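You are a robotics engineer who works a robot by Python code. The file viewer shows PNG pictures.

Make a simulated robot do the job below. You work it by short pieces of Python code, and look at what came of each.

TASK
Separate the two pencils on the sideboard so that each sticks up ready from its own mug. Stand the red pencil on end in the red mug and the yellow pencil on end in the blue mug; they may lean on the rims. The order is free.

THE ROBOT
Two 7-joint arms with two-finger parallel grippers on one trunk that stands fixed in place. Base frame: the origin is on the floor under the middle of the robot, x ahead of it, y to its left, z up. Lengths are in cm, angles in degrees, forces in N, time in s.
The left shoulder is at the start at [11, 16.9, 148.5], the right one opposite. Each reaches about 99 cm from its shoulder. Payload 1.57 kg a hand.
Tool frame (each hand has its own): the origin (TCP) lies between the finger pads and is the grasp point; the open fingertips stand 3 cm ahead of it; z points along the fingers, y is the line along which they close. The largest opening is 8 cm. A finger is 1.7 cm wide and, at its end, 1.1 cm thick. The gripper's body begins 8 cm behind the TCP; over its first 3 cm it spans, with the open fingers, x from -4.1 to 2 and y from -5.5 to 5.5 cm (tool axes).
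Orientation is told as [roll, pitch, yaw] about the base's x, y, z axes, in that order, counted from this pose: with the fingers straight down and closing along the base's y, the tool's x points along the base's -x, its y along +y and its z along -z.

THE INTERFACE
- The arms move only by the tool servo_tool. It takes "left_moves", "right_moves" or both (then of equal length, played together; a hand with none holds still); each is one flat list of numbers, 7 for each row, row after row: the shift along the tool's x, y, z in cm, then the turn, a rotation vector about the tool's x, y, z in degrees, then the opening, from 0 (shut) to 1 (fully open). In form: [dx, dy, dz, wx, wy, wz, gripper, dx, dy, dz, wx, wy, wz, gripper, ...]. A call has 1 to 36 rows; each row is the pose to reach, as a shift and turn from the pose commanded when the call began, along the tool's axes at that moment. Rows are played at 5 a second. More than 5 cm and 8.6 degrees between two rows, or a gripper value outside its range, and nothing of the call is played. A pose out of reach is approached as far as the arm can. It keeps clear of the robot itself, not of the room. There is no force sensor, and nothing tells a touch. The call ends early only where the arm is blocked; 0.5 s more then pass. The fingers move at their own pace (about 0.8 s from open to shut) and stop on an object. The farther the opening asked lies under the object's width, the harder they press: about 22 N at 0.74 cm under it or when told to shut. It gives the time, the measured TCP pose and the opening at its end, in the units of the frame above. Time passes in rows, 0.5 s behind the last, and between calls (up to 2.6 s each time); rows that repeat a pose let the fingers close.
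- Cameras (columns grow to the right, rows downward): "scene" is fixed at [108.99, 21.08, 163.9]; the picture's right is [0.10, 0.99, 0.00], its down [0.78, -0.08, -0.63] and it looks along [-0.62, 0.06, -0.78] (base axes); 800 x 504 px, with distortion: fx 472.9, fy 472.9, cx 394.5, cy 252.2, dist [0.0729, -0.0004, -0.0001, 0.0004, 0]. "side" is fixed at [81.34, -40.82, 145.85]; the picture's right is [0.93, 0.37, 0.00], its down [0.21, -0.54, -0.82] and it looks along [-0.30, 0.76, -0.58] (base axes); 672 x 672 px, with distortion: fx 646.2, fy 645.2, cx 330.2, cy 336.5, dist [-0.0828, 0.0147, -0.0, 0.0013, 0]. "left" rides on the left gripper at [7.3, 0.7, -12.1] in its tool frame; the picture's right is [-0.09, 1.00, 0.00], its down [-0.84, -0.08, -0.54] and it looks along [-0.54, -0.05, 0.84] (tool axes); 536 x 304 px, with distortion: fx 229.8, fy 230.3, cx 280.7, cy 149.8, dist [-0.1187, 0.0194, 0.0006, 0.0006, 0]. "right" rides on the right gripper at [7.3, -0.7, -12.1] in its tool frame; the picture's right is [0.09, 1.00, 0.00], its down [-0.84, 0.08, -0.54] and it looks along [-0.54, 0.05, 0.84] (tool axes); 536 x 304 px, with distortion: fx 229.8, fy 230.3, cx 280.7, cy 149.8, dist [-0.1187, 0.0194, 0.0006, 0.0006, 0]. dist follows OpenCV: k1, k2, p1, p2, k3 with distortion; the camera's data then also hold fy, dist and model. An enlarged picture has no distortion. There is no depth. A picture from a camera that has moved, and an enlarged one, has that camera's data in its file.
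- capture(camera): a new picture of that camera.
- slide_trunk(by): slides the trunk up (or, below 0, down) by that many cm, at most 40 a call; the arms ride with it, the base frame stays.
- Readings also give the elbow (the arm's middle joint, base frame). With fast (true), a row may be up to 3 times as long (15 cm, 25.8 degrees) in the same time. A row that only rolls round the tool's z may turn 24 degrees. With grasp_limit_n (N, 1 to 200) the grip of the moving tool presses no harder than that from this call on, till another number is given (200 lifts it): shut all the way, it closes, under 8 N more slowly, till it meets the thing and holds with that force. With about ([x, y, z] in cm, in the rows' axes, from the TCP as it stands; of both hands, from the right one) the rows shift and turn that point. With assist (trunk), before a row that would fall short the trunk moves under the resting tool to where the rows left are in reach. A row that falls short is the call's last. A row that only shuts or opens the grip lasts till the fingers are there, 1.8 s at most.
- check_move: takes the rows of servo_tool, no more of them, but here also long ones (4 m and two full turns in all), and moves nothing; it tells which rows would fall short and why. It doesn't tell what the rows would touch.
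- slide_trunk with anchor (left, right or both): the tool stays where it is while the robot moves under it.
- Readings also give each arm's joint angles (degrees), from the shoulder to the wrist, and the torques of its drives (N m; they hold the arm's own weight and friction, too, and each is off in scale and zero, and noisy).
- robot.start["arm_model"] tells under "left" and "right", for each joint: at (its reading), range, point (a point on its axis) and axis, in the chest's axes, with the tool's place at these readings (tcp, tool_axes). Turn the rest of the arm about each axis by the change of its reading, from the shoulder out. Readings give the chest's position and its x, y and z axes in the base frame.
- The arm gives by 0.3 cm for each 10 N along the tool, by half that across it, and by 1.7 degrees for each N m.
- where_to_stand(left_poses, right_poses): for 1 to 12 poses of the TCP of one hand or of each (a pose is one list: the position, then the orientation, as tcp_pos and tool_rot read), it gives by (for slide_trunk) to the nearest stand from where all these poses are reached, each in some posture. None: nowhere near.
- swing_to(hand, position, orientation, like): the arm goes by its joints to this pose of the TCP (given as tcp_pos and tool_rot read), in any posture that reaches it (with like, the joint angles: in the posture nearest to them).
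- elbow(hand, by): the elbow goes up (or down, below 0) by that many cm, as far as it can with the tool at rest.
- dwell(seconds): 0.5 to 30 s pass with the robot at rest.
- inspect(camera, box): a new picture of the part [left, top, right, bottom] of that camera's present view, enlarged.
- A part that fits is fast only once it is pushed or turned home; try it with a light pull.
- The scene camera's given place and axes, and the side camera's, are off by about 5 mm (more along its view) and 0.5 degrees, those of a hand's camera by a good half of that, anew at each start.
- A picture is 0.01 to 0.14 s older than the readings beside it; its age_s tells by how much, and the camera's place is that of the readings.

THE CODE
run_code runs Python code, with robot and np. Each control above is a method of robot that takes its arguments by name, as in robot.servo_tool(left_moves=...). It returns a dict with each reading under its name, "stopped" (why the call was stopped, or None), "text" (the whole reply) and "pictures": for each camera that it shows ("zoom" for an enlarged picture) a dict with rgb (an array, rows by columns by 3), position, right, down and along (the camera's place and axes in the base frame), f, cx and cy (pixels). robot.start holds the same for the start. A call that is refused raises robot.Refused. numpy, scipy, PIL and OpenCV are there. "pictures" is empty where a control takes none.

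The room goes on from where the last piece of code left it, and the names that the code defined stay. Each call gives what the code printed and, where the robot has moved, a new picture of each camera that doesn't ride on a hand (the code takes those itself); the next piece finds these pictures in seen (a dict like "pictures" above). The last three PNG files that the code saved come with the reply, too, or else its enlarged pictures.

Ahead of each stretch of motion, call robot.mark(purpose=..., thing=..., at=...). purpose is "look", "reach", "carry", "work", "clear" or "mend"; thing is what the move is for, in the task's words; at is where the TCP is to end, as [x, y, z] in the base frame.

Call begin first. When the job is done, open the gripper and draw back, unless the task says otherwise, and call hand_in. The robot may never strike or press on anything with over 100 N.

Request:
begin()

```text
The code runs in /workdir/runs/start0.
time: 0.0
left_tcp_pos: [52.12, 48.68, 121.46]
left_tool_rot: [-0.1, 0.2, -0.2]
left_opening: 8.03
left_joint angles: [-20.1, 37.0, 35.5, 5.9, -22.6, -39.5, -61.1]
left_joint torques: [0.65, 8.02, -4.21, 2.18, 0.07, -0.03, -0.05]
left_elbow: [42.43, 31.99, 143.21]
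right_tcp_pos: [59.1, 6.68, 121.19]
right_tool_rot: [0.0, 0.1, -0.1]
right_opening: 8.01
right_joint angles: [26.1, 36.1, -32.5, 5.5, 19.0, -39.5, 47.3]
right_joint torques: [-0.42, 8.4, 2.33, 3.24, 0.01, -0.09, -0.03]
right_elbow: [45.74, -7.7, 143.14]
trunk travel left (down, up): [-79.8, 9.2]
chest position: [0.44, 0.13, 139.85]
chest axes: [[1.0, 0.0002, -0.0032], [-0.0002, 1.0, -0.0009], [0.0032, 0.0009, 1.0]]
at 0 s; pictures: scene, side
```

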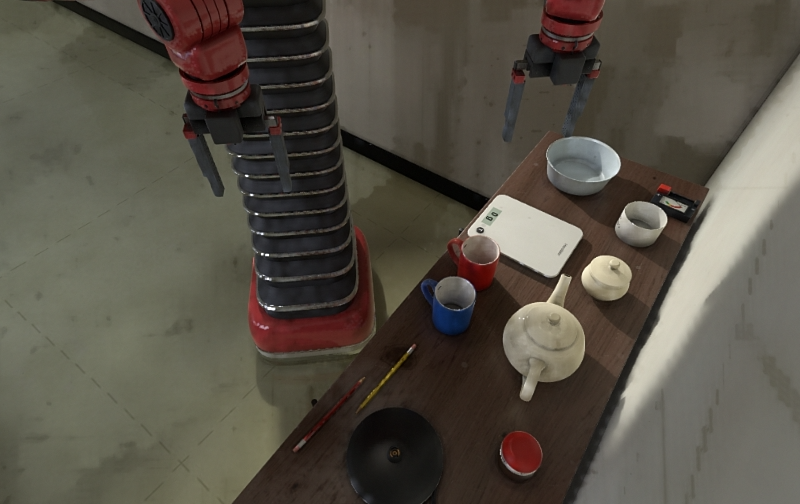

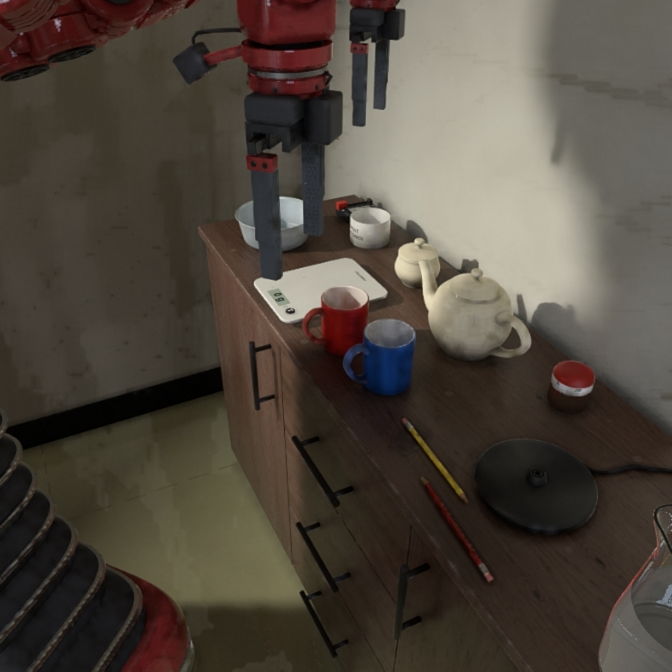

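```python
import numpy as np, cv2, json
from PIL import Image
print(robot.start.keys())
print(robot.start['text'])
print(json.dumps(robot.start['arm_model'],default=lambda o:np.array(o).tolist()))
for k,p in robot.start['pictures'].items():
    print(k,{a:b for a,b in p.items() if a!='rgb'})
z1=robot.inspect(camera='scene',box=[280,330,440,470])
z2=robot.inspect(camera='side',box=[380,400,530,600])
z3=robot.inspect(camera='scene',box=[400,220,520,345])
for z in (z1,z2,z3):
    print(z['text']); p=z['pictures']['zoom']; print(p['rgb'].shape,{a:b for a,b in p.items() if a!='rgb'})
```

```text
dict_keys(['stopped', 'text', 'time', 'left_tcp_pos', 'left_tool_rot', 'left_opening', 'left_joint angles', 'left_joint torques', 'left_elbow', 'right_tcp_pos', 'right_tool_rot', 'right_opening', 'right_joint angles', 'right_joint torques', 'right_elbow', 'trunk travel left (down, up)', 'chest position', 'chest axes', 'pictures', 'arm_model'])
time: 0.0
left_tcp_pos: [52.12, 48.68, 121.46]
left_tool_rot: [-0.1, 0.2, -0.2]
left_opening: 8.03
left_joint angles: [-20.1, 37.0, 35.5, 5.9, -22.6, -39.5, -61.1]
left_joint torques: [0.65, 8.02, -4.21, 2.18, 0.07, -0.03, -0.05]
left_elbow: [42.43, 31.99, 143.21]
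right_tcp_pos: [59.1, 6.68, 121.19]
right_tool_rot: [0.0, 0.1, -0.1]
right_opening: 8.01
right_joint angles: [26.1, 36.1, -32.5, 5.5, 19.0, -39.5, 47.3]
right_joint torques: [-0.42, 8.4, 2.33, 3.24, 0.01, -0.09, -0.03]
right_elbow: [45.74, -7.7, 143.14]
trunk travel left (down, up): [-79.8, 9.2]
chest position: [0.44, 0.13, 139.85]
chest axes: [[1.0, 0.0002, -0.0032], [-0.0002, 1.0, -0.0009], [0.0032, 0.0009, 1.0]]
{"left": {"at": [-20.08, 36.97, 35.51, 5.85, -22.62, -39.5, -61.12], "range": [[-141.0, 141.0], [-24.0, 37.0], [-36.0, 36.0], [-17.0, 37.0], [-164.0, 164.0], [-39.0, 39.0], [-172.0, 172.0]], "point": [[10.53, 16.81, 8.6], [19.02, 13.73, -6.06], [29.32, 13.52, -2.3], [41.93, 31.67, 3.64], [44.37, 36.09, 6.4], [51.23, 48.43, 3.5], [51.25, 48.44, -2.5]], "axis": [[-0.0032, -0.0009, 1.0], [-1.0298, -2.8177, -0.0057], [-0.6768, 0.2436, 1.8662], [2.8675, -2.4359, 1.3579], [-0.425, -0.7677, -0.4796], [2.6229, -1.4561, 0.0063], [-0.0032, -0.0014, 1.0]], "slides": [false, false, false, false, false, false, false], "tcp": [51.3, 48.46, -18.0], "tool_axes": [[-1.0, 0.0027, -0.0032], [0.0027, 1.0, 0.0014], [0.0032, 0.0014, -1.0]]}, "right": {"at": [26.1, 36.14, -32.55, 5.52, 18.99, -39.54, 47.26], "range": [[-141.0, 141.0], [-24.0, 37.0], [-36.0, 36.0], [-17.0, 37.0], [-164.0, 164.0], [-39.0, 39.0], [-172.0, 172.0]], "point": [[10.53, -17.06, 8.58], [18.55, -20.96, -6.3], [28.94, -22.61, -2.92], [45.16, -7.68, 3.29], [48.58, -3.97, 6.07], [58.18, 6.38, 3.21], [58.21, 6.39, -2.79]], "axis": [[0.0032, 0.0009, -1.0], [-1.3197, -2.6941, -0.0065], [0.5738, -0.2765, -1.8959], [2.3465, -3.0278, 1.1517], [0.594, 0.6438, 0.4824], [2.2015, -2.038, 0.0092], [0.005, 0.0009, -1.0]], "slides": [false, false, false, false, false, false, false], "tcp": [58.28, 6.4, -18.29], "tool_axes":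 [[-1.0, 0.0009, -0.005], [0.0009, 1.0, 0.0009], [0.005, 0.0009, -1.0]]}}
scene {'position': array([108.99,  21.08, 163.9 ]), 'right': array([0.1033, 0.9947, 0.    ]), 'down': array([ 0.7755, -0.0805, -0.6262]), 'along': array([-0.6229,  0.0647, -0.7796]), 'f': 472.9, 'cx': 394.5, 'cy': 252.2, 'fy': 472.9, 'dist': array([ 0.0729, -0.0004, -0.0001,  0.0004,  0.    ]), 'model': 'radial', 'age_s': 0.109}
right {'position': array([ 51.76,   5.88, 133.34]), 'right': array([-9.110e-02,  9.958e-01,  5.000e-04]), 'down': array([0.8371, 0.0763, 0.5418]), 'along': array([ 0.5395,  0.0497, -0.8406]), 'f': 229.8, 'cx': 280.7, 'cy': 149.8, 'fy': 230.3, 'dist': array([-0.1187,  0.0194,  0.0006,  0.0006,  0.    ]), 'model': 'radial', 'age_s': 0.126}
left {'position': array([ 44.71,  49.31, 133.65]), 'right': array([ 9.400e-02,  9.956e-01, -7.000e-04]), 'down': array([ 0.8386, -0.0788,  0.5391]), 'along': array([ 0.5366, -0.0512, -0.8423]), 'f': 229.8, 'cx': 280.7, 'cy': 149.8, 'fy': 230.3, 'dist': array([-0.1187,  0.0194,  0.0006,  0.0006,  0.    ]), 'model': 'radial', 'age_s': 0.11}
side {'position': array([ 81.34, -40.82, 145.85]), 'right': array([0.9297, 0.3684, 0.    ]), 'down': array([ 0.213 , -0.5375, -0.8159]), 'along': array([-0.3006,  0.7585, -0.5782]), 'f': 646.2, 'cx': 330.2, 'cy': 336.5, 'fy': 645.2, 'dist': array([-0.0828,  0.0147, -0.    ,  0.0013,  0.    ]), 'model': 'radial', 'age_s': 0.121}
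3.68 times; it has an f, cx and cy of its own
(506, 800, 3) {'position': array([108.99,  21.08, 163.9 ]), 'right': array([0.1033, 0.9947, 0.    ]), 'down': array([ 0.7755, -0.0805, -0.6262]), 'along': array([-0.6229,  0.0647, -0.7796]), 'f': 1742.6, 'cx': 525.9, 'cy': -285.1, 'age_s': 0.109}
3.26 times; it has an f, cx and cy of its own
(672, 672, 3) {'position': array([ 81.34, -40.82, 145.85]), 'right': array([0.9297, 0.3684, 0.    ]), 'down': array([ 0.213 , -0.5375, -0.8159]), 'along': array([-0.3006,  0.7585, -0.5782]), 'f': 2109.8, 'cx': -78.2, 'cy': -207.9, 'age_s': 0.121}
4.05 times; it has an f, cx and cy of its own
(506, 800, 3) {'position': array([108.99,  21.08, 163.9 ]), 'right': array([0.1033, 0.9947, 0.    ]), 'down': array([ 0.7755, -0.0805, -0.6262]), 'along': array([-0.6229,  0.0647, -0.7796]), 'f': 1917.0, 'cx': 135.8, 'cy': 130.5, 'age_s': 0.109}
at 0 s; pictures: 002_zoom.png, 003_zoom.png, 004_zoom.png
```

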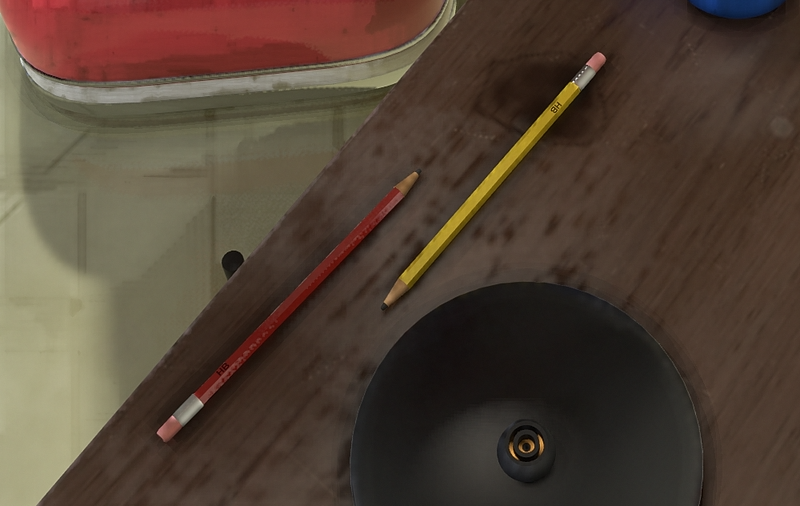

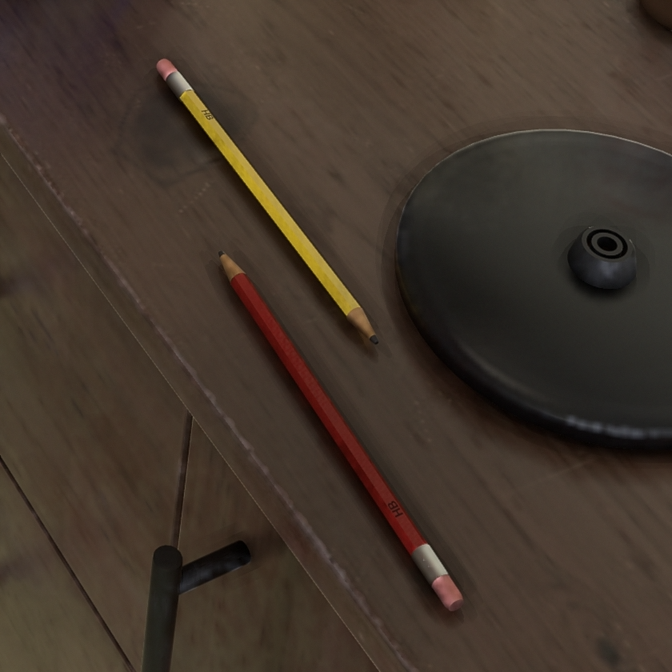

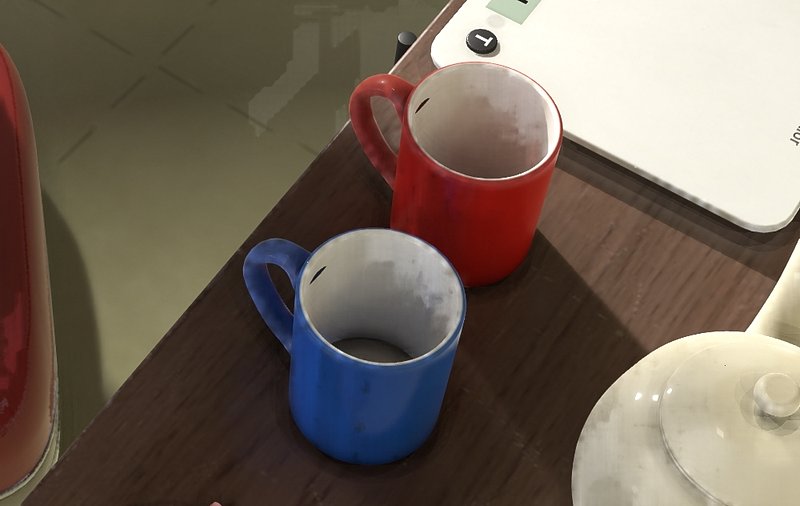

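```python
Z1,Z2,Z3=[z['pictures']['zoom'] for z in (z1,z2,z3)]
z4=robot.inspect(camera='side',box=[290,270,430,410]); Z4=z4['pictures']['zoom']
Image.fromarray(Z4['rgb']).save('z4.png')
for c in ('left','right'):
    Image.fromarray(robot.start['pictures'][c]['rgb']).resize((1072,608),Image.LANCZOS).save(c+'0.png')
def ray(p,uv):
    u,v=uv
    fy=p.get('fy',p['f'])
    if p.get('dist') is not None:
        K=np.array([[p['f'],0,p['cx']],[0,fy,p['cy']],[0,0,1]])
        x,y=cv2.undistortPointsIter(np.array([[[u,v]]],float),K,np.array(p['dist'],float),None,None,(3,100,1e-10))[0,0]
    else: x,y=(u-p['cx'])/p['f'],(v-p['cy'])/fy
    d=x*np.array(p['right'])+y*np.array(p['down'])+np.array(p['along'])
    return np.array(p['position'],float),d/np.linalg.norm(d)
def tri(*obs):
    A=np.zeros((3,3));b=np.zeros(3);rs=[]
    for p,uv in obs:
        o,d=ray(p,uv);M=np.eye(3)-np.outer(d,d);A+=M;b+=M@o;rs.append((o,M))
    X=np.linalg.solve(A,b)
    return X,[round(float(np.linalg.norm(M@(X-o))),2) for o,M in rs]
def onz(p,uv,z):
    o,d=ray(p,uv);return o+d*(z-o[2])/d[2]
def proj(p,X):
    X=np.atleast_2d(X)-np.array(p['position'])
    c=np.stack([X@np.array(p['right']),X@np.array(p['down']),X@np.array(p['along'])],1)
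    fy=p.get('fy',p['f'])
    K=np.array([[p['f'],0,p['cx']],[0,fy,p['cy']],[0,0,1]])
    d=np.array(p['dist'],float) if p.get('dist') is not None else np.zeros(5)
    return cv2.projectPoints(c,np.zeros(3),np.zeros(3),K,d)[0][:,0]
np.set_printoptions(precision=2,suppress=True)
pts={'y_er':((600,56),(163,63)),'y_tip':((382,309),(378,343)),'r_er':((163,438),(455,604)),'r_tip':((420,170),(220,252)),'base':((526,440),(604,242))}
for k,(a,b) in pts.items(): print(k,tri((Z1,a),(Z2,b)))
```

```text
y_er (array([65.4 , 29.61, 79.98]), [0.17, 0.17])
y_tip (array([77.79, 17.32, 79.84]), [0.13, 0.13])
r_er (array([82.7 ,  6.89, 79.72]), [0.17, 0.17])
r_tip (array([70.78, 19.63, 79.82]), [0.17, 0.17])
base (array([85.3 , 23.58, 82.29]), [0.14, 0.14])
at 0 s; pictures: z4.png, left0.png, right0.png
```

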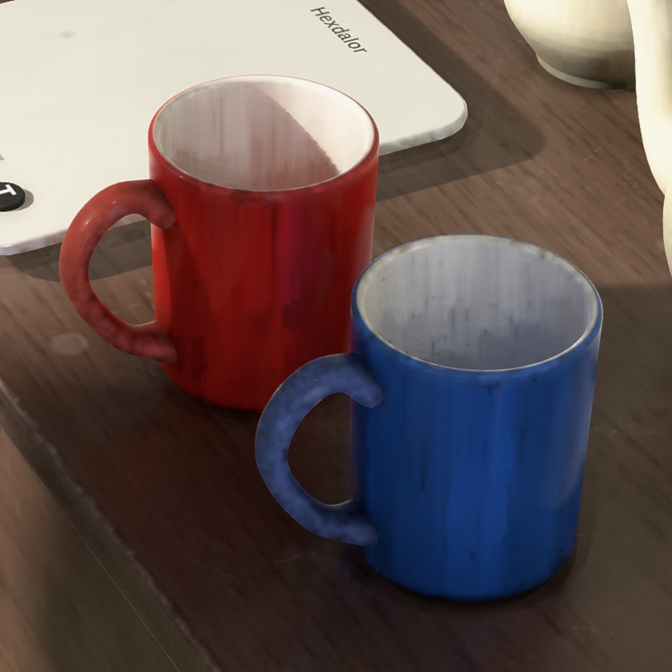

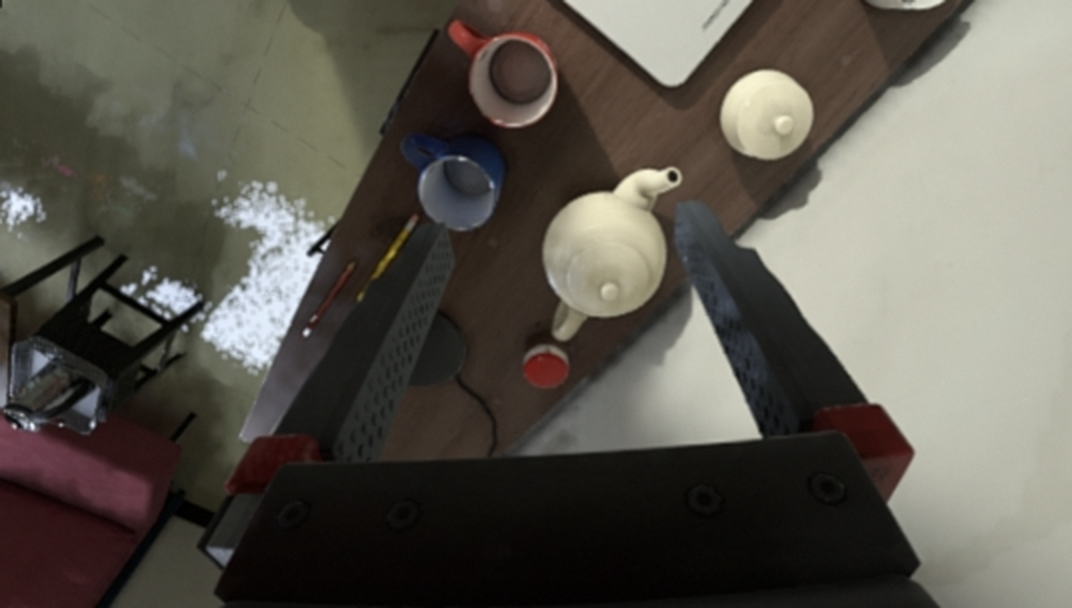

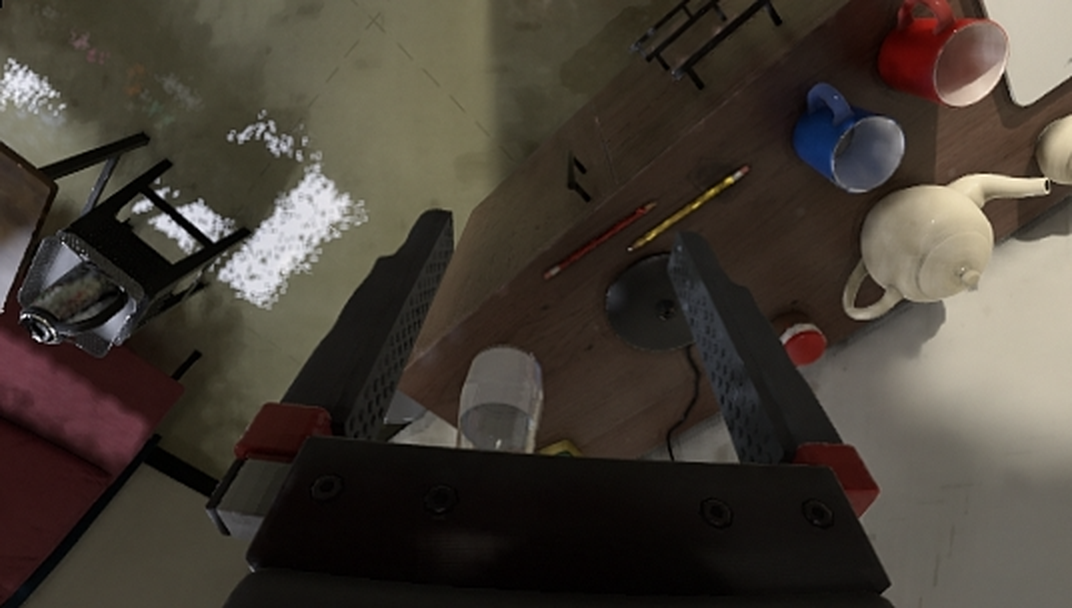

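```python
from scipy.optimize import least_squares
from scipy.spatial.transform import Rotation as Rot
rim={'red':[(Z3,[(406,115),(480,62),(563,130),(490,181),(430,77),(540,82),(545,165),(425,158)]),(Z4,[(149,131),(260,75),(379,138),(268,194),(185,91),(340,94),(345,177),(185,174)])],
     'blue':[(Z3,[(298,290),(378,229),(466,303),(385,367),(325,244),(440,252),(445,348),(320,342)]),(Z4,[(352,297),(470,235),(603,310),(482,375),(390,252),(560,255),(565,357),(392,352)])]}
mug={}
for k,obs in rim.items():
    def res(x):
        r=[]
        for p,uvs in obs:
            for uv in uvs:
                P=onz(p,uv,x[2]); r.append(np.hypot(P[0]-x[0],P[1]-x[1])-x[3])
        return r
    s=least_squares(res,[56,40,89,3.7]); mug[k]=s.x; print(k,s.x,np.std(s.fun))
for uv in [(352,470),(370,378),(440,304),(520,281),(620,305),(690,390),(703,470)]:
    P=onz(Z1,uv,81.0); print('base edge',P,np.hypot(P[0]-85.3,P[1]-23.58))
for uv in [(38,505),(230,280),(460,8)]: print('front edge',onz(Z1,uv,79.4))
R0=np.diag([-1.,1,-1])
def RfromRPY(rpy): return Rot.from_euler('xyz',rpy,degrees=True).as_matrix()@R0
def RPYfromR(R): return Rot.from_matrix(R@R0.T).as_euler('xyz',degrees=True)
print(RfromRPY([0,-60,43]))
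for name,poses in {'red grasp':[[79.6,10.1,82.5,0,0,-47]],'yel grasp':[[68.6,26.4,82.5,0,0,135]],'yel grasp2':[[74,21,82.5,0,0,-45]],'redmug':[[52,42,94,0,-65,43],[54,44,106,0,-65,43]],'bluemug':[[60,37,94,0,-65,43],[62,39,106,0,-65,43]]}.items():
    print(name,'R',robot.where_to_stand(right_poses=poses)['text'])
    print(name,'L',robot.where_to_stand(left_poses=poses)['text'])
a=robot.inspect(camera='side',box=[225,150,365,290])
b=robot.inspect(camera='scene',box=[170,110,310,210])
c=robot.inspect(camera='right',box=[170,70,420,230])
ZA,ZB,ZC=[z['pictures']['zoom'] for z in (a,b,c)]
```

```text
red [50.22 44.84 89.13  3.9 ] 0.1611881450651754
blue [60.16 37.75 89.14  3.92] 0.13980943295376486
base edge [85.55 15.6  81.  ] 7.981928301714229
base edge [81.54 16.61 81.  ] 7.92226227243959
base edge [78.4  20.11 81.  ] 7.724609506552818
base edge [77.68 24.05 81.  ] 7.638309228821456
base edge [79.34 28.7  81.  ] 7.859864354027442
base edge [83.63 31.39 81.  ] 7.9916661950467605
base edge [87.19 31.41 81.  ] 8.051282931765007
front edge [85.14  1.19 79.4 ]
front edge [75.54  9.87 79.4 ]
front edge [61.59 22.37 79.4 ]
[[-0.37 -0.68  0.63]
 [-0.34  0.73  0.59]
 [-0.87 -0.   -0.5 ]]
red grasp R by: None
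red grasp L by: None
yel grasp R by: None
yel grasp L by: -30.0
yel grasp2 R by: None
yel grasp2 L by: None
redmug R by: -10.0
redmug L by: 0.0
bluemug R by: -10.0
bluemug L by: 0.0
at 0 s; pictures: scene, side, 016_zoom.png, 017_zoom.png, 018_zoom.png
```

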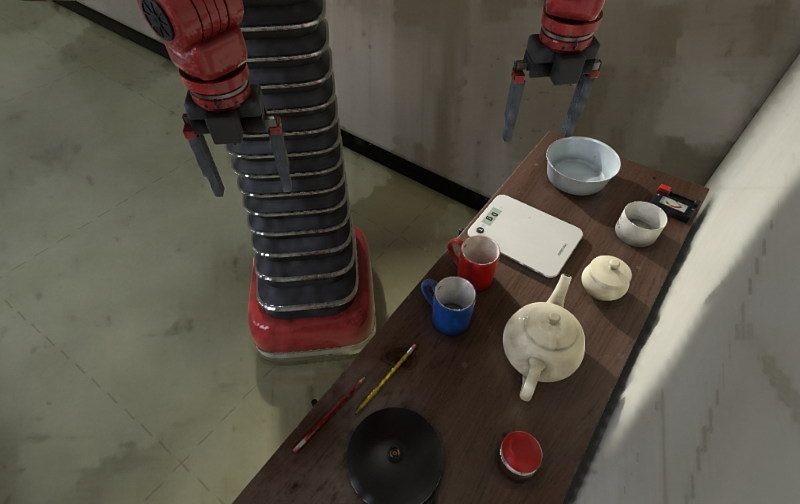

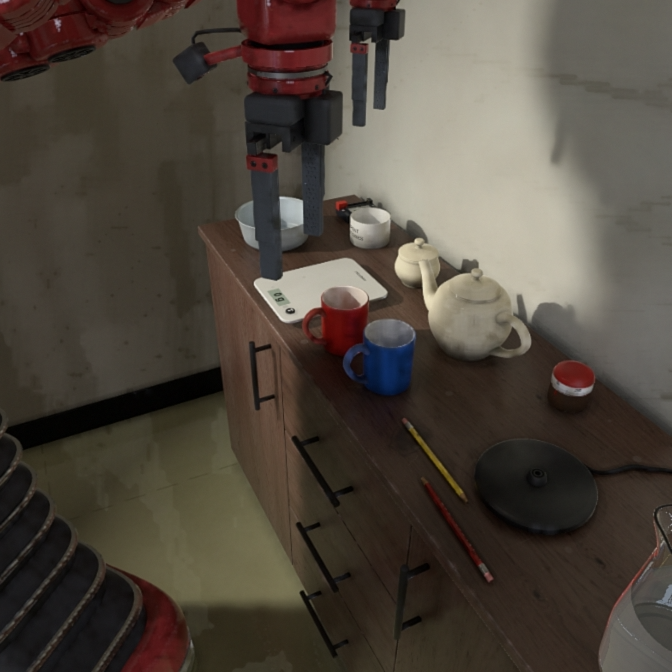

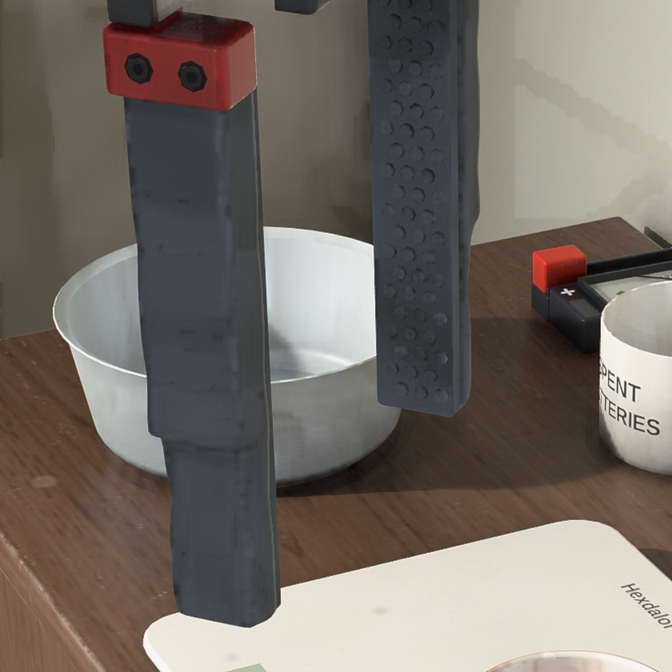

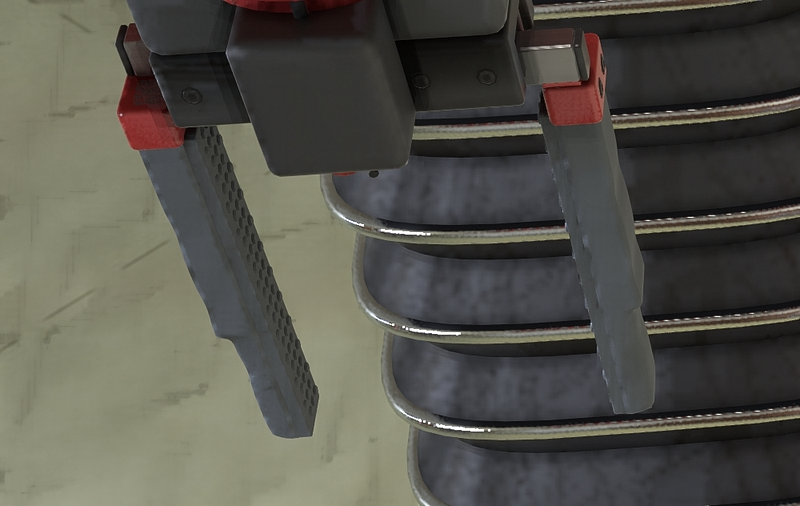

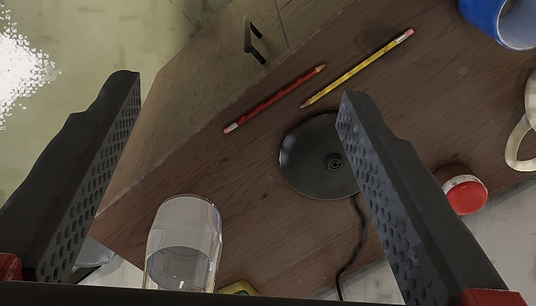

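```python
ZT=79.45
up=np.array([0,0,1.])
def unit(v): v=np.array(v,float); return v/np.linalg.norm(v)
def Rgrasp(A,al):
    A=unit([A[0],A[1],0]); a=np.radians(al)
    z=np.sin(a)*A-np.cos(a)*up; x=np.cos(a)*A+np.sin(a)*up
    return np.stack([x,np.cross(z,x),z],1)
def grasp_pose(E,T,dist,al,clear=0.1,zt=None):
    # E: end that goes down, T: other end; lowest finger corner over the point dist from E
    zt=ZT if zt is None else zt
    A=unit([E[0]-T[0],E[1]-T[1],0]); R=Rgrasp(A,al)
    c=np.array([-0.85*np.sign(al),0,3.0])
    P=np.array([E[0],E[1],zt+clear])-A*dist
    return P-R@c,R
def pose6(p,R): return [float(v) for v in list(p)+list(RPYfromR(R))]
r_er,r_tip=np.array([82.7,6.89,79.8]),np.array([70.78,19.63,79.8])
y_er,y_tip=np.array([65.4,29.61,79.8]),np.array([77.79,17.32,79.8])
for al in (5,10,15,20,25,30):
    p,R=grasp_pose(r_er,r_tip,13,al)
    p2,R2=grasp_pose(y_er,y_tip,12.7,-al)
    print(al,np.array(pose6(p,R)),robot.where_to_stand(left_poses=[pose6(p,R)])['text'],'|',np.array(pose6(p2,R2)),robot.where_to_stand(left_poses=[pose6(p2,R2)])['text'])
```

```text
5 [ 74.22  15.96  82.61   0.     5.   133.1 ] by: -30.0 | [ 74.83  20.25  82.61   0.    -5.   -44.77] by: None
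10 [ 74.03  16.15  82.65   0.    10.   133.1 ] by: -40.0 | [ 74.64  20.44  82.65   0.   -10.   -44.77] by: -40.0
15 [ 73.85  16.35  82.67   0.    15.   133.1 ] by: -30.0 | [ 74.45  20.63  82.67   0.   -15.   -44.77] by: -30.0
20 [ 73.66  16.55  82.66   0.    20.   133.1 ] by: -30.0 | [ 74.26  20.83  82.66  -0.   -20.   -44.77] by: -30.0
25 [ 73.48  16.75  82.63  -0.    25.   133.1 ] by: -30.0 | [ 74.06  21.02  82.63  -0.   -25.   -44.77] by: -30.0
30 [ 73.3   16.94  82.57   0.    30.   133.1 ] by: -20.0 | [ 73.87  21.2   82.57  -0.   -30.   -44.77] by: -30.0
at 0 s; pictures: scene, side
```

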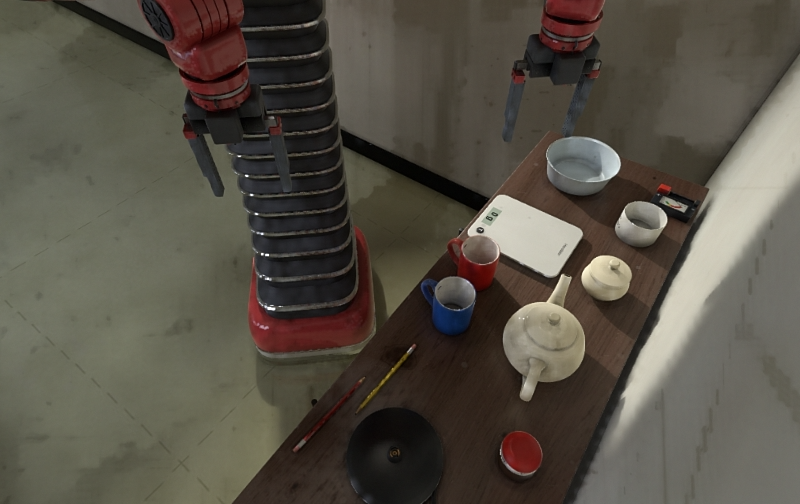

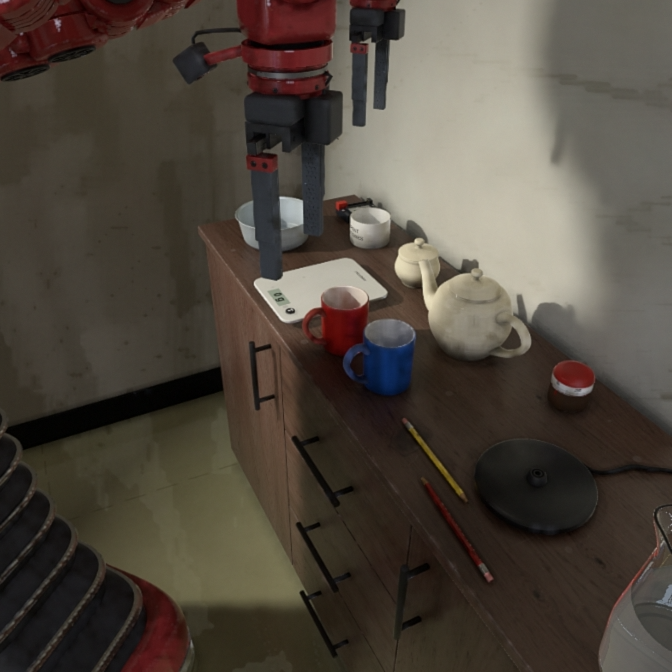

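```python
st=robot.start
def cur(h,s=None):
    s=s or st
    return np.array(s[h+'_tcp_pos'],float),RfromRPY(s[h+'_tool_rot'])
def rows_from(p0,R0_,poses):
    out=[]
    for p,R,g in poses:
        out+=list(R0_.T@(p-p0))+list(Rot.from_matrix(R0_.T@R).as_rotvec(degrees=True))+[g]
    return [float(v) for v in out]
def inhand(E,p,R,T):
    return R.T@(E-p),R.T@unit(E-T)
def place_pose(Epos,e_t,al,lam,phi):
    R=RfromRPY([0,-(90-lam-al),phi]); return np.array(Epos)-R@e_t,R
def sim(E,T,dist,al,m,phi,dz=30,lam=22,pre=[]):
    p,R=grasp_pose(E,T,dist,al); e_t,a_t=inhand(E,p,R,T)
    u=np.array([np.cos(np.radians(phi)),np.sin(np.radians(phi)),0]); c=np.array([m[0],m[1],0])
    ph,Rh=place_pose(c+up*92,e_t,al,lam-8,phi); pl,Rl=place_pose(c-1.2*u+up*80.3,e_t,al,lam,phi)
    Rm=R@Rot.from_rotvec(0.5*Rot.from_matrix(R.T@Rh).as_rotvec()).as_matrix()
    seq=[(p-R[:,2]*9,R),(p,R),(p+up*8,R),((p+ph)/2+up*10,Rm),(ph,Rh),(pl,Rl),(pl-Rl[:,2]*7,Rl)]
    for q in seq: print(np.array(pose6(*q)))
    return [(a+up*dz,b,0.3) for a,b in seq]
p0,Rc=cur('left')
for dz in (30,35):
    S=sim(r_er,r_tip,13,20,mug['red'],40,dz)
    mid=[(np.array([62,35,121.]),RfromRPY([0,10,66]),1)]
    print(robot.check_move(left_moves=rows_from(p0,Rc,mid+S))['text'])
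    S2=sim(y_er,y_tip,12.7,-18,mug['blue'],35,dz)
    print(robot.check_move(left_moves=rows_from(p0,Rc,S2))['text'])
    S3=sim(y_tip,y_er,13,15,mug['blue'],35,dz)
    print(robot.check_move(left_moves=rows_from(p0,Rc,mid+S3))['text'])
```

```text
[ 71.56  18.8   91.12   0.    20.   133.1 ]
[ 73.66  16.55  82.66   0.    20.   133.1 ]
[ 73.66  16.55  90.66   0.    20.   133.1 ]
[ 62.1   30.83 104.09 -17.66 -17.2   91.93]
[ 50.54  45.11 105.53  -0.   -56.    40.  ]
[ 51.06  45.55  93.64   0.   -48.    40.  ]
[ 47.08  42.21  98.32   0.   -48.    40.  ]
left hand would fall short: row 1, 2, 5, 6, 7, 8 (row 1: joint 2, 6 at its end (1 is at the shoulder); short by 12.7 cm and 50.0 degrees; the last pose is in reach with the trunk moved by -5.0 cm; with assist the robot looks for a place from which the rows are in reach)
[ 72.36  22.71  91.23  -0.   -18.   -44.77]
[ 74.33  20.75  82.67  -0.   -18.   -44.77]
[ 74.33  20.75  90.67  -0.   -18.   -44.77]
[ 67.35  29.32 103.78  24.41 -53.47 -24.92]
[  60.37   37.9   104.9  -180.    -86.   -145.  ]
[ 60.86  38.24  93.04   0.   -86.    35.  ]
[ 55.14  34.23  93.53   0.   -86.    35.  ]
left hand would fall short: row 5, 6, 7 (row 5: joint 3, 4 at its end (1 is at the shoulder); short by 6.4 cm and 31.0 degrees; the last pose is in reach with the trunk moved by -30.0 cm; with assist the robot looks for a place from which the rows are in reach)
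[ 66.94  28.08  91.36   0.    15.   135.23]
[ 68.59  26.44  82.67   0.    15.   135.23]
[ 68.59  26.44  90.67   0.    15.   135.23]
[ 64.52  32.2  103.97 -19.75 -21.78  92.7 ]
[ 60.44  37.95 105.26  -0.   -61.    35.  ]
[ 60.97  38.32  93.39   0.   -53.    35.  ]
[ 56.39  35.11  97.6    0.   -53.    35.  ]
left hand would fall short: row 1, 2, 6, 7, 8 (row 1: joint 2, 6 at its end (1 is at the shoulder); short by 12.7 cm and 50.0 degrees; another posture of the arm reaches the last pose; with assist the robot looks for a place from which the rows are in reach)
[ 71.56  18.8   91.12   0.    20.   133.1 ]
[ 73.66  16.55  82.66   0.    20.   133.1 ]
[ 73.66  16.55  90.66   0.    20.   133.1 ]
[ 62.1   30.83 104.09 -17.66 -17.2   91.93]
[ 50.54  45.11 105.53  -0.   -56.    40.  ]
[ 51.06  45.55  93.64   0.   -48.    40.  ]
[ 47.08  42.21  98.32   0.   -48.    40.  ]
left hand would fall short: row 1, 2, 5, 6, 7, 8 (row 1: joint 2, 6 at its end (1 is at the shoulder); short by 12.7 cm and 50.0 degrees; another posture of the arm reaches the last pose; with assist the robot looks for a place from which the rows are in reach)
[ 72.36  22.71  91.23  -0.   -18.   -44.77]
[ 74.33  20.75  82.67  -0.   -18.   -44.77]
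[ 74.33  20.75  90.67  -0.   -18.   -44.77]
[ 67.35  29.32 103.78  24.41 -53.47 -24.92]
[  60.37   37.9   104.9  -180.    -86.   -145.  ]
[ 60.86  38.24  93.04   0.   -86.    35.  ]
[ 55.14  34.23  93.53   0.   -86.    35.  ]
left hand would fall short: row 1, 4, 5, 6, 7 (row 1: joint 2, 3, 6 at its end (1 is at the shoulder); short by 27.3 cm and 39.0 degrees; the last pose is in reach with the trunk moved by -25.0 cm; with assist the robot looks for a place from which the rows are in reach)
[ 66.94  28.08  91.36   0.    15.   135.23]
[ 68.59  26.44  82.67   0.    15.   135.23]
[ 68.59  26.44  90.67   0.    15.   135.23]
[ 64.52  32.2  103.97 -19.75 -21.78  92.7 ]
[ 60.44  37.95 105.26  -0.   -61.    35.  ]
[ 60.97  38.32  93.39   0.   -53.    35.  ]
[ 56.39  35.11  97.6    0.   -53.    35.  ]
left hand would fall short: row 1, 2, 5, 6, 7, 8 (row 1: joint 2, 6 at its end (1 is at the shoulder); short by 12.7 cm and 50.0 degrees; another posture of the arm reaches the last pose; with assist the robot looks for a place from which the rows are in reach)
at 0 s; pictures: scene, side
```

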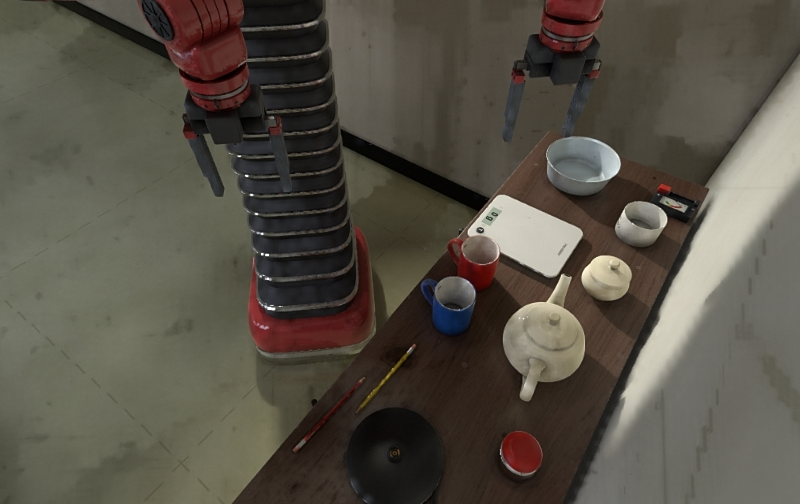

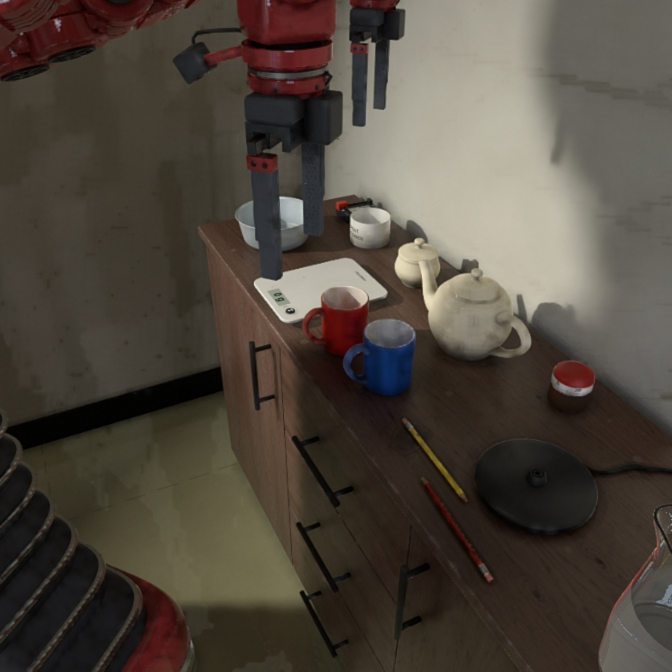

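```python
AM=robot.start['arm_model']
CH=np.array(robot.start['chest position']); CA=np.array(robot.start['chest axes']).T
def fk(q,h='left',dz=0,full=False):
    m=AM[h]; R=np.eye(3); t=np.zeros(3); pts=[]
    for i in range(7):
        ax=np.array(m['axis'][i]); pt=np.array(m['point'][i])
        pts.append(R@pt+t)
        Ri=Rot.from_rotvec(ax*np.radians(q[i]-m['at'][i])).as_matrix()
        t=R@(pt-Ri@pt)+t; R=R@Ri
    p=CA@(R@np.array(m['tcp'])+t)+CH+up*dz; Rt=CA@R@np.array(m['tool_axes']).T
    if full: return p,Rt,[CA@x+CH+up*dz for x in pts]
    return p,Rt
print(fk(AM['left']['at']),fk(AM['right']['at'],'right'))
for h in ('left','right'):
    q=np.zeros(7); p,R,pts=fk(q,h,full=True); print(h,p,R,np.array(pts))
RG=np.array(AM['left']['range'])
def ik(p,R,q0,h='left',dz=0,w=0.002):
    rg=np.array(AM[h]['range']); mid=rg.mean(1); half=(rg[:,1]-rg[:,0])/2
    def f(q):
        a,b=fk(q,h,dz)
        return np.r_[a-p,Rot.from_matrix(b.T@R).as_rotvec()*20,0.1*((q-mid)/half)**3]
    s=least_squares(f,np.clip(q0,rg[:,0]+.01,rg[:,1]-.01),bounds=(rg[:,0],rg[:,1]),x_scale=half,max_nfev=60)
    return s.x,np.linalg.norm(s.fun[:6])
p,R=grasp_pose(r_er,r_tip,13,20)
for dz in (-15,-20,-25,-30,-35,-40):
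    print(dz,ik(p,R,[0,25,0,10,0,-20,100],dz=dz))
```

```text
(array([ 51.67,  48.58, 121.64]), array([[-1.,  0., -0.],
       [ 0.,  1.,  0.],
       [-0.,  0., -1.]])) (array([ 58.66,   6.53, 121.37]), array([[-1.,  0.,  0.],
       [ 0.,  1.,  0.],
       [-0., -0., -1.]]))
left [14.18 20.28 62.4 ] [[-1. -0.  0.]
 [-0.  1. -0.]
 [-0. -0. -1.]] [[ 10.99  16.95 148.4 ]
 [ 19.99  16.95 133.72]
 [ 19.99  20.29 123.27]
 [ 23.48  20.29 100.66]
 [ 23.48  20.29  94.9 ]
 [ 14.17  20.29  83.9 ]
 [ 14.17  20.29  77.9 ]]
right [ 13.87 -13.84  61.99] [[-1. -0.  0.]
 [-0.  1. -0.]
 [-0. -0. -1.]] [[ 11.   -16.92 148.41]
 [ 19.88 -16.93 133.51]
 [ 19.88 -13.83 122.9 ]
 [ 23.18 -13.83 100.24]
 [ 23.18 -13.83  94.48]
 [ 13.87 -13.84  83.49]
 [ 13.87 -13.84  77.49]]
-15 (array([-10.81,  24.55,  11.48,   2.43,  23.99, -24.9 , 117.97]), np.float64(0.00035245805544082965))
-20 (array([ -8.38,  28.13,   9.71,  -0.78,  19.71, -23.86, 117.67]), np.float64(0.0018741272769309657))
-25 (array([ -1.66,  30.81,   4.5 ,  -2.22,  16.54, -24.09, 122.22]), np.float64(0.0022391117216718176))
-30 (array([ 10.09,  32.34,  -4.47,  -1.17,  16.12, -26.33, 130.76]), np.float64(0.00035759394443729754))
-35 (array([ 15.57,  33.42,  -8.33,   0.82,  17.11, -29.6 , 136.06]), np.float64(0.00042488052873470547))
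-40 (array([ 14.16,  34.83,  -7.05,   1.8 ,  18.11, -32.28, 137.48]), np.float64(0.0005221444765754975))
at 0 s; pictures: none, as the robot has not moved
```

```python
def margin(q,h='left'):
    rg=np.array(AM[h]['range']); sc=np.linalg.norm(AM[h]['axis'],axis=1)
    return np.min(np.minimum(q-rg[:,0],rg[:,1]-q)*sc)
def seqfor(E,T,dist,al,m,phi,lam=22):
    p,R=grasp_pose(E,T,dist,al); e_t,a_t=inhand(E,p,R,T)
    u=np.array([np.cos(np.radians(phi)),np.sin(np.radians(phi)),0]); c=np.array([m[0],m[1],0])
    ph,Rh=place_pose(c+up*91.5,e_t,al,lam-8,phi); pl,Rl=place_pose(c-1.2*u+up*80.3,e_t,al,lam,phi)
    Rm=R@Rot.from_rotvec(0.5*Rot.from_matrix(R.T@Rh).as_rotvec()).as_matrix()
    return [(p-R[:,2]*9,R),(p,R),(p+up*8,R),((p+ph)/2+up*9,Rm),(ph,Rh),(pl,Rl),(pl-Rl[:,2]*7,Rl)]
for nm,args,q7 in (('red',(r_er,r_tip,13,20,mug['red'],40),120),('yel er',(y_er,y_tip,12.7,-18,mug['blue'],30),-60),('yel tip',(y_tip,y_er,13,15,mug['blue'],35),120)):
  for dz in (-10,-15,-20,-25):
    q=np.array([-10,25,10,0,20,-24,q7]); o=[]
    for p,R in seqfor(*args):
        q,e=ik(p,R,q,dz=dz); o.append('%.1f/%d'%(e,margin(q)))
    print(nm,dz,o,q)
```

```text
red -10 ['0.0/27', '0.5/35', '0.0/34', '2.4/0', '6.3/0', '0.0/0', '6.4/0'] [-12.46  32.74  36.   -17.   -24.86   5.94   4.22]
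red -15 ['0.0/18', '0.0/37', '0.0/23', '3.7/0', '13.0/0', '2.2/0', '8.7/0'] [ -6.42  37.    36.   -17.   -20.65   2.81 -10.84]
red -20 ['0.0/11', '0.0/28', '0.0/15', '3.6/0', '14.9/0', '4.8/0', '11.8/0'] [ -7.1   37.    36.   -17.   -15.98   5.18 -15.01]
red -25 ['0.0/4', '0.0/20', '0.0/9', '2.3/0', '12.6/0', '10.9/0', '16.6/0'] [ -43.49   37.     36.    -17.   -107.57  -19.45  111.86]
yel er -10 ['0.0/28', '1.3/35', '0.0/34', '5.5/0', '0.0/2', '0.0/20', '0.0/8'] [-41.88  14.09  29.55 -14.88  16.17  23.72  37.38]
yel er -15 ['0.0/20', '0.0/27', '0.0/27', '5.2/0', '13.2/0', '10.4/0', '15.4/0'] [ -33.41    8.     36.    -17.    164.    -38.22 -123.11]
yel er -20 ['0.0/13', '0.0/29', '0.0/20', '1.8/0', '0.0/0', '0.0/12', '0.0/1'] [ 62.8   23.87 -33.74 -16.5   33.68  27.13 -23.34]
yel er -25 ['0.0/7', '0.0/22', '0.0/15', '4.8/0', '2.2/0', '0.0/6', '1.9/0'] [ 61.72  27.62 -36.   -17.    41.85  26.25 -18.24]
yel tip -10 ['0.0/22', '0.0/40', '0.0/25', '0.7/0', '1.7/0', '0.0/7', '2.2/0'] [-27.78  31.18  36.   -17.   -10.37   9.91   0.78]
yel tip -15 ['0.0/14', '0.0/31', '0.0/17', '2.2/0', '8.8/0', '0.0/0', '4.9/0'] [-21.97  35.64  36.   -17.    -4.48   7.32 -17.24]
yel tip -20 ['0.0/5', '0.0/22', '0.0/9', '2.4/0', '10.3/0', '0.9/0', '7.4/0'] [-21.65  37.    36.   -17.     3.07   8.4  -27.12]
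yel tip -25 ['0.0/0', '0.0/14', '0.0/2', '1.5/0', '10.9/0', '6.8/0', '12.2/0'] [-54.76  37.    36.   -11.9  -96.04 -16.33  94.48]
at 0 s; pictures: none, as the robot has not moved
```

```python
for phi in (100,115,133):
 for nm,args,q7 in (('red',(r_er,r_tip,13,20,mug['red'],phi),120),('yel tip',(y_tip,y_er,13,15,mug['blue'],phi),120)):
  for dz in (-10,-15,-20):
    q=np.array([-10,25,10,0,20,-24,q7]); o=[]
    for p,R in seqfor(*args):
        q,e=ik(p,R,q,dz=dz); o.append('%.1f/%d'%(e,margin(q)))
    print(phi,nm,dz,o,q)
```

```text
100 red -10 ['0.0/27', '0.5/35', '0.0/34', '0.0/3', '0.0/0', '0.0/13', '0.0/7'] [-43.08  30.49  32.13 -11.74 -65.08 -18.39 123.98]
100 red -15 ['0.0/18', '0.0/37', '0.0/23', '0.0/0', '1.2/0', '0.0/14', '0.0/4'] [ 31.48  35.61 -27.75 -13.57 -27.66 -24.71 134.19]
100 red -20 ['0.0/11', '0.0/28', '0.0/15', '0.0/3', '3.3/0', '0.0/1', '2.3/0'] [-49.08  37.    36.    -8.19 -74.26 -25.63 107.49]
100 yel tip -10 ['0.0/22', '0.0/40', '0.0/25', '0.0/13', '0.0/22', '0.0/32', '0.0/29'] [-40.24  25.96  21.24  -2.75 -44.68 -27.47 109.06]
100 yel tip -15 ['0.0/14', '0.0/31', '0.0/17', '0.0/9', '0.0/16', '0.0/26', '0.0/24'] [-43.48  28.75  23.9   -3.36 -50.21 -28.1  105.68]
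100 yel tip -20 ['0.0/5', '0.0/22', '0.0/9', '0.0/5', '0.0/11', '0.0/21', '0.0/17'] [-47.32  31.09  26.6   -2.6  -55.44 -29.51  99.45]
115 red -10 ['0.0/27', '0.5/35', '0.0/34', '0.0/7', '0.0/12', '0.0/21', '0.0/19'] [-34.13  29.35  26.46  -7.44 -48.74 -24.48 116.95]
115 red -15 ['0.0/18', '0.0/37', '0.0/23', '0.0/0', '0.0/1', '0.0/17', '0.0/9'] [ 27.63  33.92 -21.09 -10.1  -28.74 -30.17 134.96]
115 red -20 ['0.0/11', '0.0/28', '0.0/15', '0.0/1', '0.2/0', '0.0/9', '0.0/0'] [-39.41  37.    30.39  -8.2  -66.32 -28.3  113.83]
115 yel tip -10 ['0.0/22', '0.0/40', '0.0/25', '0.0/15', '0.0/12', '0.0/18', '0.0/7'] [-17.52  24.98   6.42   2.1  -43.91 -36.38 113.96]
115 yel tip -15 ['0.0/14', '0.0/31', '0.0/17', '0.0/9', '0.0/10', '0.0/19', '0.0/9'] [-23.08  27.53  10.56   0.52 -45.83 -36.   110.85]
115 yel tip -20 ['0.0/5', '0.0/22', '0.0/9', '0.0/4', '0.0/6', '0.0/18', '0.0/6'] [-26.74  29.55  13.15   0.32 -49.59 -36.7  105.92]
133 red -10 ['0.0/27', '0.5/35', '0.0/34', '0.0/10', '0.0/18', '0.0/29', '0.0/19'] [-20.58  27.69  18.73  -2.49 -38.35 -32.42 118.39]
133 red -15 ['0.0/18', '0.0/37', '0.0/23', '0.0/2', '0.0/13', '0.0/25', '0.0/16'] [-24.21  30.16  21.39  -2.74 -43.77 -33.45 114.57]
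133 red -20 ['0.0/11', '0.0/28', '0.0/15', '0.0/0', '0.0/6', '0.0/17', '0.0/11'] [-28.06  32.17  23.78  -1.79 -49.68 -35.2  108.54]
133 yel tip -10 ['0.0/22', '0.0/40', '0.0/25', '0.0/6', '2.5/0', '1.9/0', '3.6/0'] [ -9.75  25.31   3.34   3.45 -40.3  -39.   122.56]
133 yel tip -15 ['0.0/14', '0.0/31', '0.0/17', '0.0/1', '2.6/0', '1.3/0', '3.3/0'] [-11.74  27.78   4.71   1.7  -41.97 -39.   121.19]
133 yel tip -20 ['0.0/5', '0.0/22', '0.0/9', '0.8/0', '3.1/0', '1.1/0', '3.5/0'] [-13.93  30.19   6.09   0.23 -44.51 -39.   119.35]
at 0 s; pictures: none, as the robot has not moved
```

```python
p0,Rc=cur('left')
for dz in (13,16,20):
    S=seqfor(r_er,r_tip,13,20,mug['red'],125)+seqfor(y_tip,y_er,13,15,mug['blue'],105)
    S=[(a+up*dz,b,0.3) for a,b in S]
    pm=(p0+S[0][0])/2+np.array([2,2,-2]); mid=[(pm,RfromRPY([0,8,66]),1)]
    print(dz,robot.check_move(left_moves=rows_from(p0,Rc,mid+S))['text'])
```

```text
13 left hand would fall short: row 13, 14, 15 (row 13: the arm would meet the other arm; short by 5.6 cm and 35.0 degrees; no clear posture reaches the last pose from here; it does with the tool turned by [-14.0, -4.0, 0.0] degrees about the base axes; with assist the robot looks for a place from which the rows are in reach)
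16 left hand would fall short: row 7, 13, 14, 15 (row 7: joint 3, 6 at its end (1 is at the shoulder); short by 4.7 cm and 4.0 degrees; no clear posture reaches the last pose from here; it does with the tool turned by [-14.0, -4.0, 0.0] degrees about the base axes; with assist the robot looks for a place from which the rows are in reach)
20 left hand would fall short: row 7, 13, 14, 15 (row 7: joint 3, 6 at its end (1 is at the shoulder); short by 3.8 cm and 3.0 degrees; no clear posture reaches the last pose from here; it does with the tool turned by [-14.0, -4.0, 0.0] degrees about the base axes; with assist the robot looks for a place from which the rows are in reach)
at 0 s; pictures: scene, side
```

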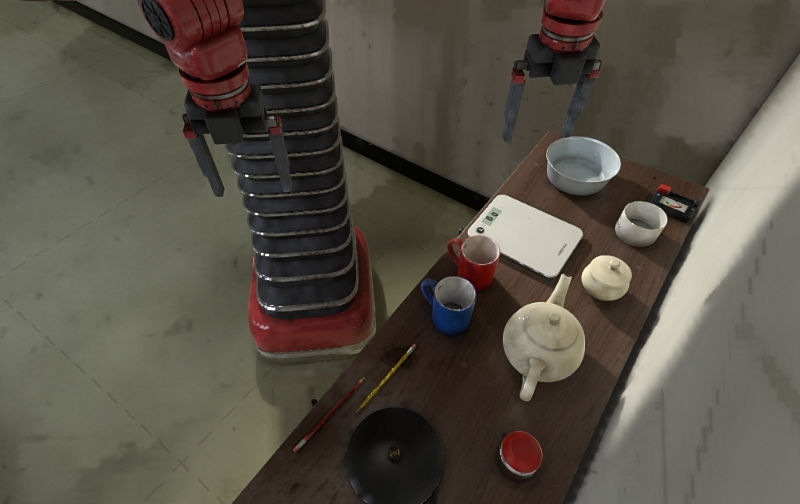

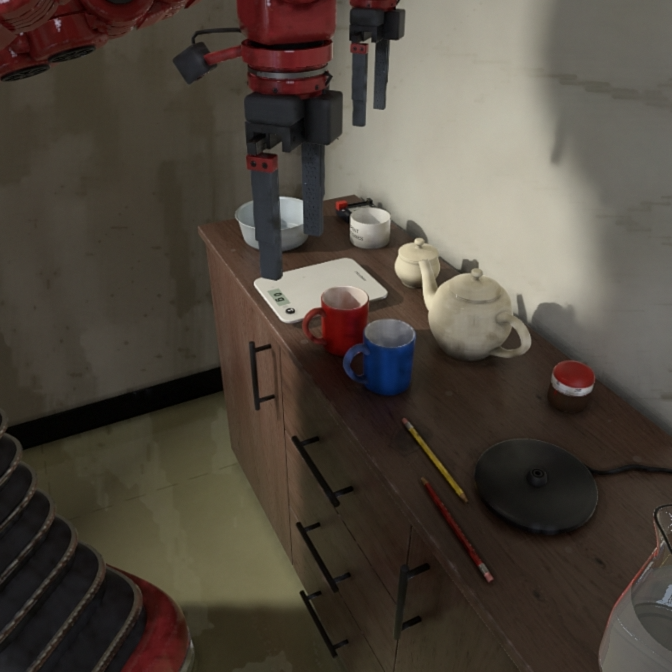

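```python
from math import comb
def bez(P,s):
    n=len(P)-1; return sum(comb(n,i)*s**i*(1-s)**(n-i)*np.array(P[i],float) for i in range(n+1))
def slerp(Ra,Rb,s): return Ra@Rot.from_rotvec(s*Rot.from_matrix(Ra.T@Rb).as_rotvec()).as_matrix()
def sm(s,a=0,b=1):
    t=np.clip((s-a)/(b-a),0,1); return t*t*(3-2*t)
def timing(n,ramp=0.22):
    t=(np.arange(n)+0.5)/n; v=np.minimum(1,np.minimum(t,1-t)/ramp); v=np.sin(v*np.pi/2); return np.cumsum(v)/v.sum()
def steps(p0,R0_,poses):
    d=[];a=[]
    for p,R,g in poses:
        d.append(np.linalg.norm(p-p0)); a.append(np.degrees(Rot.from_matrix(R0_.T@R).magnitude())); p0,R0_=p,R
    return round(max(d),2),round(max(a),2)
def swingR(p,R,ang):
    Q=Rot.from_euler('z',ang,degrees=True).as_matrix(); c=np.array([11,-16.9,0]); return Q@(p-c)+c,Q@R
AL=20
pg,Rg=grasp_pose(r_er,r_tip,13,AL)
ppre=pg-Rg[:,2]*4.5
def approach(pl,Rl,pr,Rr,off=0):
    L=[];Rr_=[]
    for s in timing(21):
        pe=ppre+up*off
        L.append((bez([pl,pl+np.array([10,-9,-3]),pe-Rg[:,2]*9,pe],s),slerp(Rl,Rg,s),1-(1-0.33)*sm(s,0.1,0.8)))
        k=sm(s,0,0.7); a,b=swingR(pr,Rr,-22*k); Rr_.append((a-up*1.5*k,b,1.0))
    return L,Rr_
pl,Rl=cur('left'); pr,Rr=cur('right')
L,Rt=approach(pl,Rl,pr,Rr,13)
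print(steps(pl,Rl,L),steps(pr,Rr,Rt),Rt[-1][0])
for x in L[::3]: print(np.array(pose6(x[0]-13*up,x[1])),round(x[2],2))
S=seqfor(r_er,r_tip,13,20,mug['red'],125)[1:]+seqfor(y_tip,y_er,13,15,mug['blue'],105)
S=[(a+up*13,b,0.3) for a,b in S]
print(robot.check_move(left_moves=rows_from(pl,Rl,L+S),right_moves=rows_from(pr,Rr,Rt+[Rt[-1]]*len(S)))['text'])
```

```text
(np.float64(2.88), np.float64(7.58)) (np.float64(2.49), np.float64(2.65)) [ 64.43 -13.06 119.69]
[ 52.41  48.42 108.37  -0.32   0.3    1.06] 1.0
[ 55.99  44.61 106.92  -2.89   1.96  17.16] 1.0
[ 60.61  38.36 104.04  -5.48   5.29  39.35] 0.86
[ 64.7   31.73 100.39  -6.64   9.36  61.56] 0.63
[68.14 25.54 96.22 -6.14 13.55 84.02] 0.42
[ 70.78  20.63  91.8   -3.99  17.23 106.95] 0.33
[ 72.35  17.99  87.84  -0.89  19.6  127.9 ] 0.33
every row is in reach
at 0 s; pictures: scene, side
```

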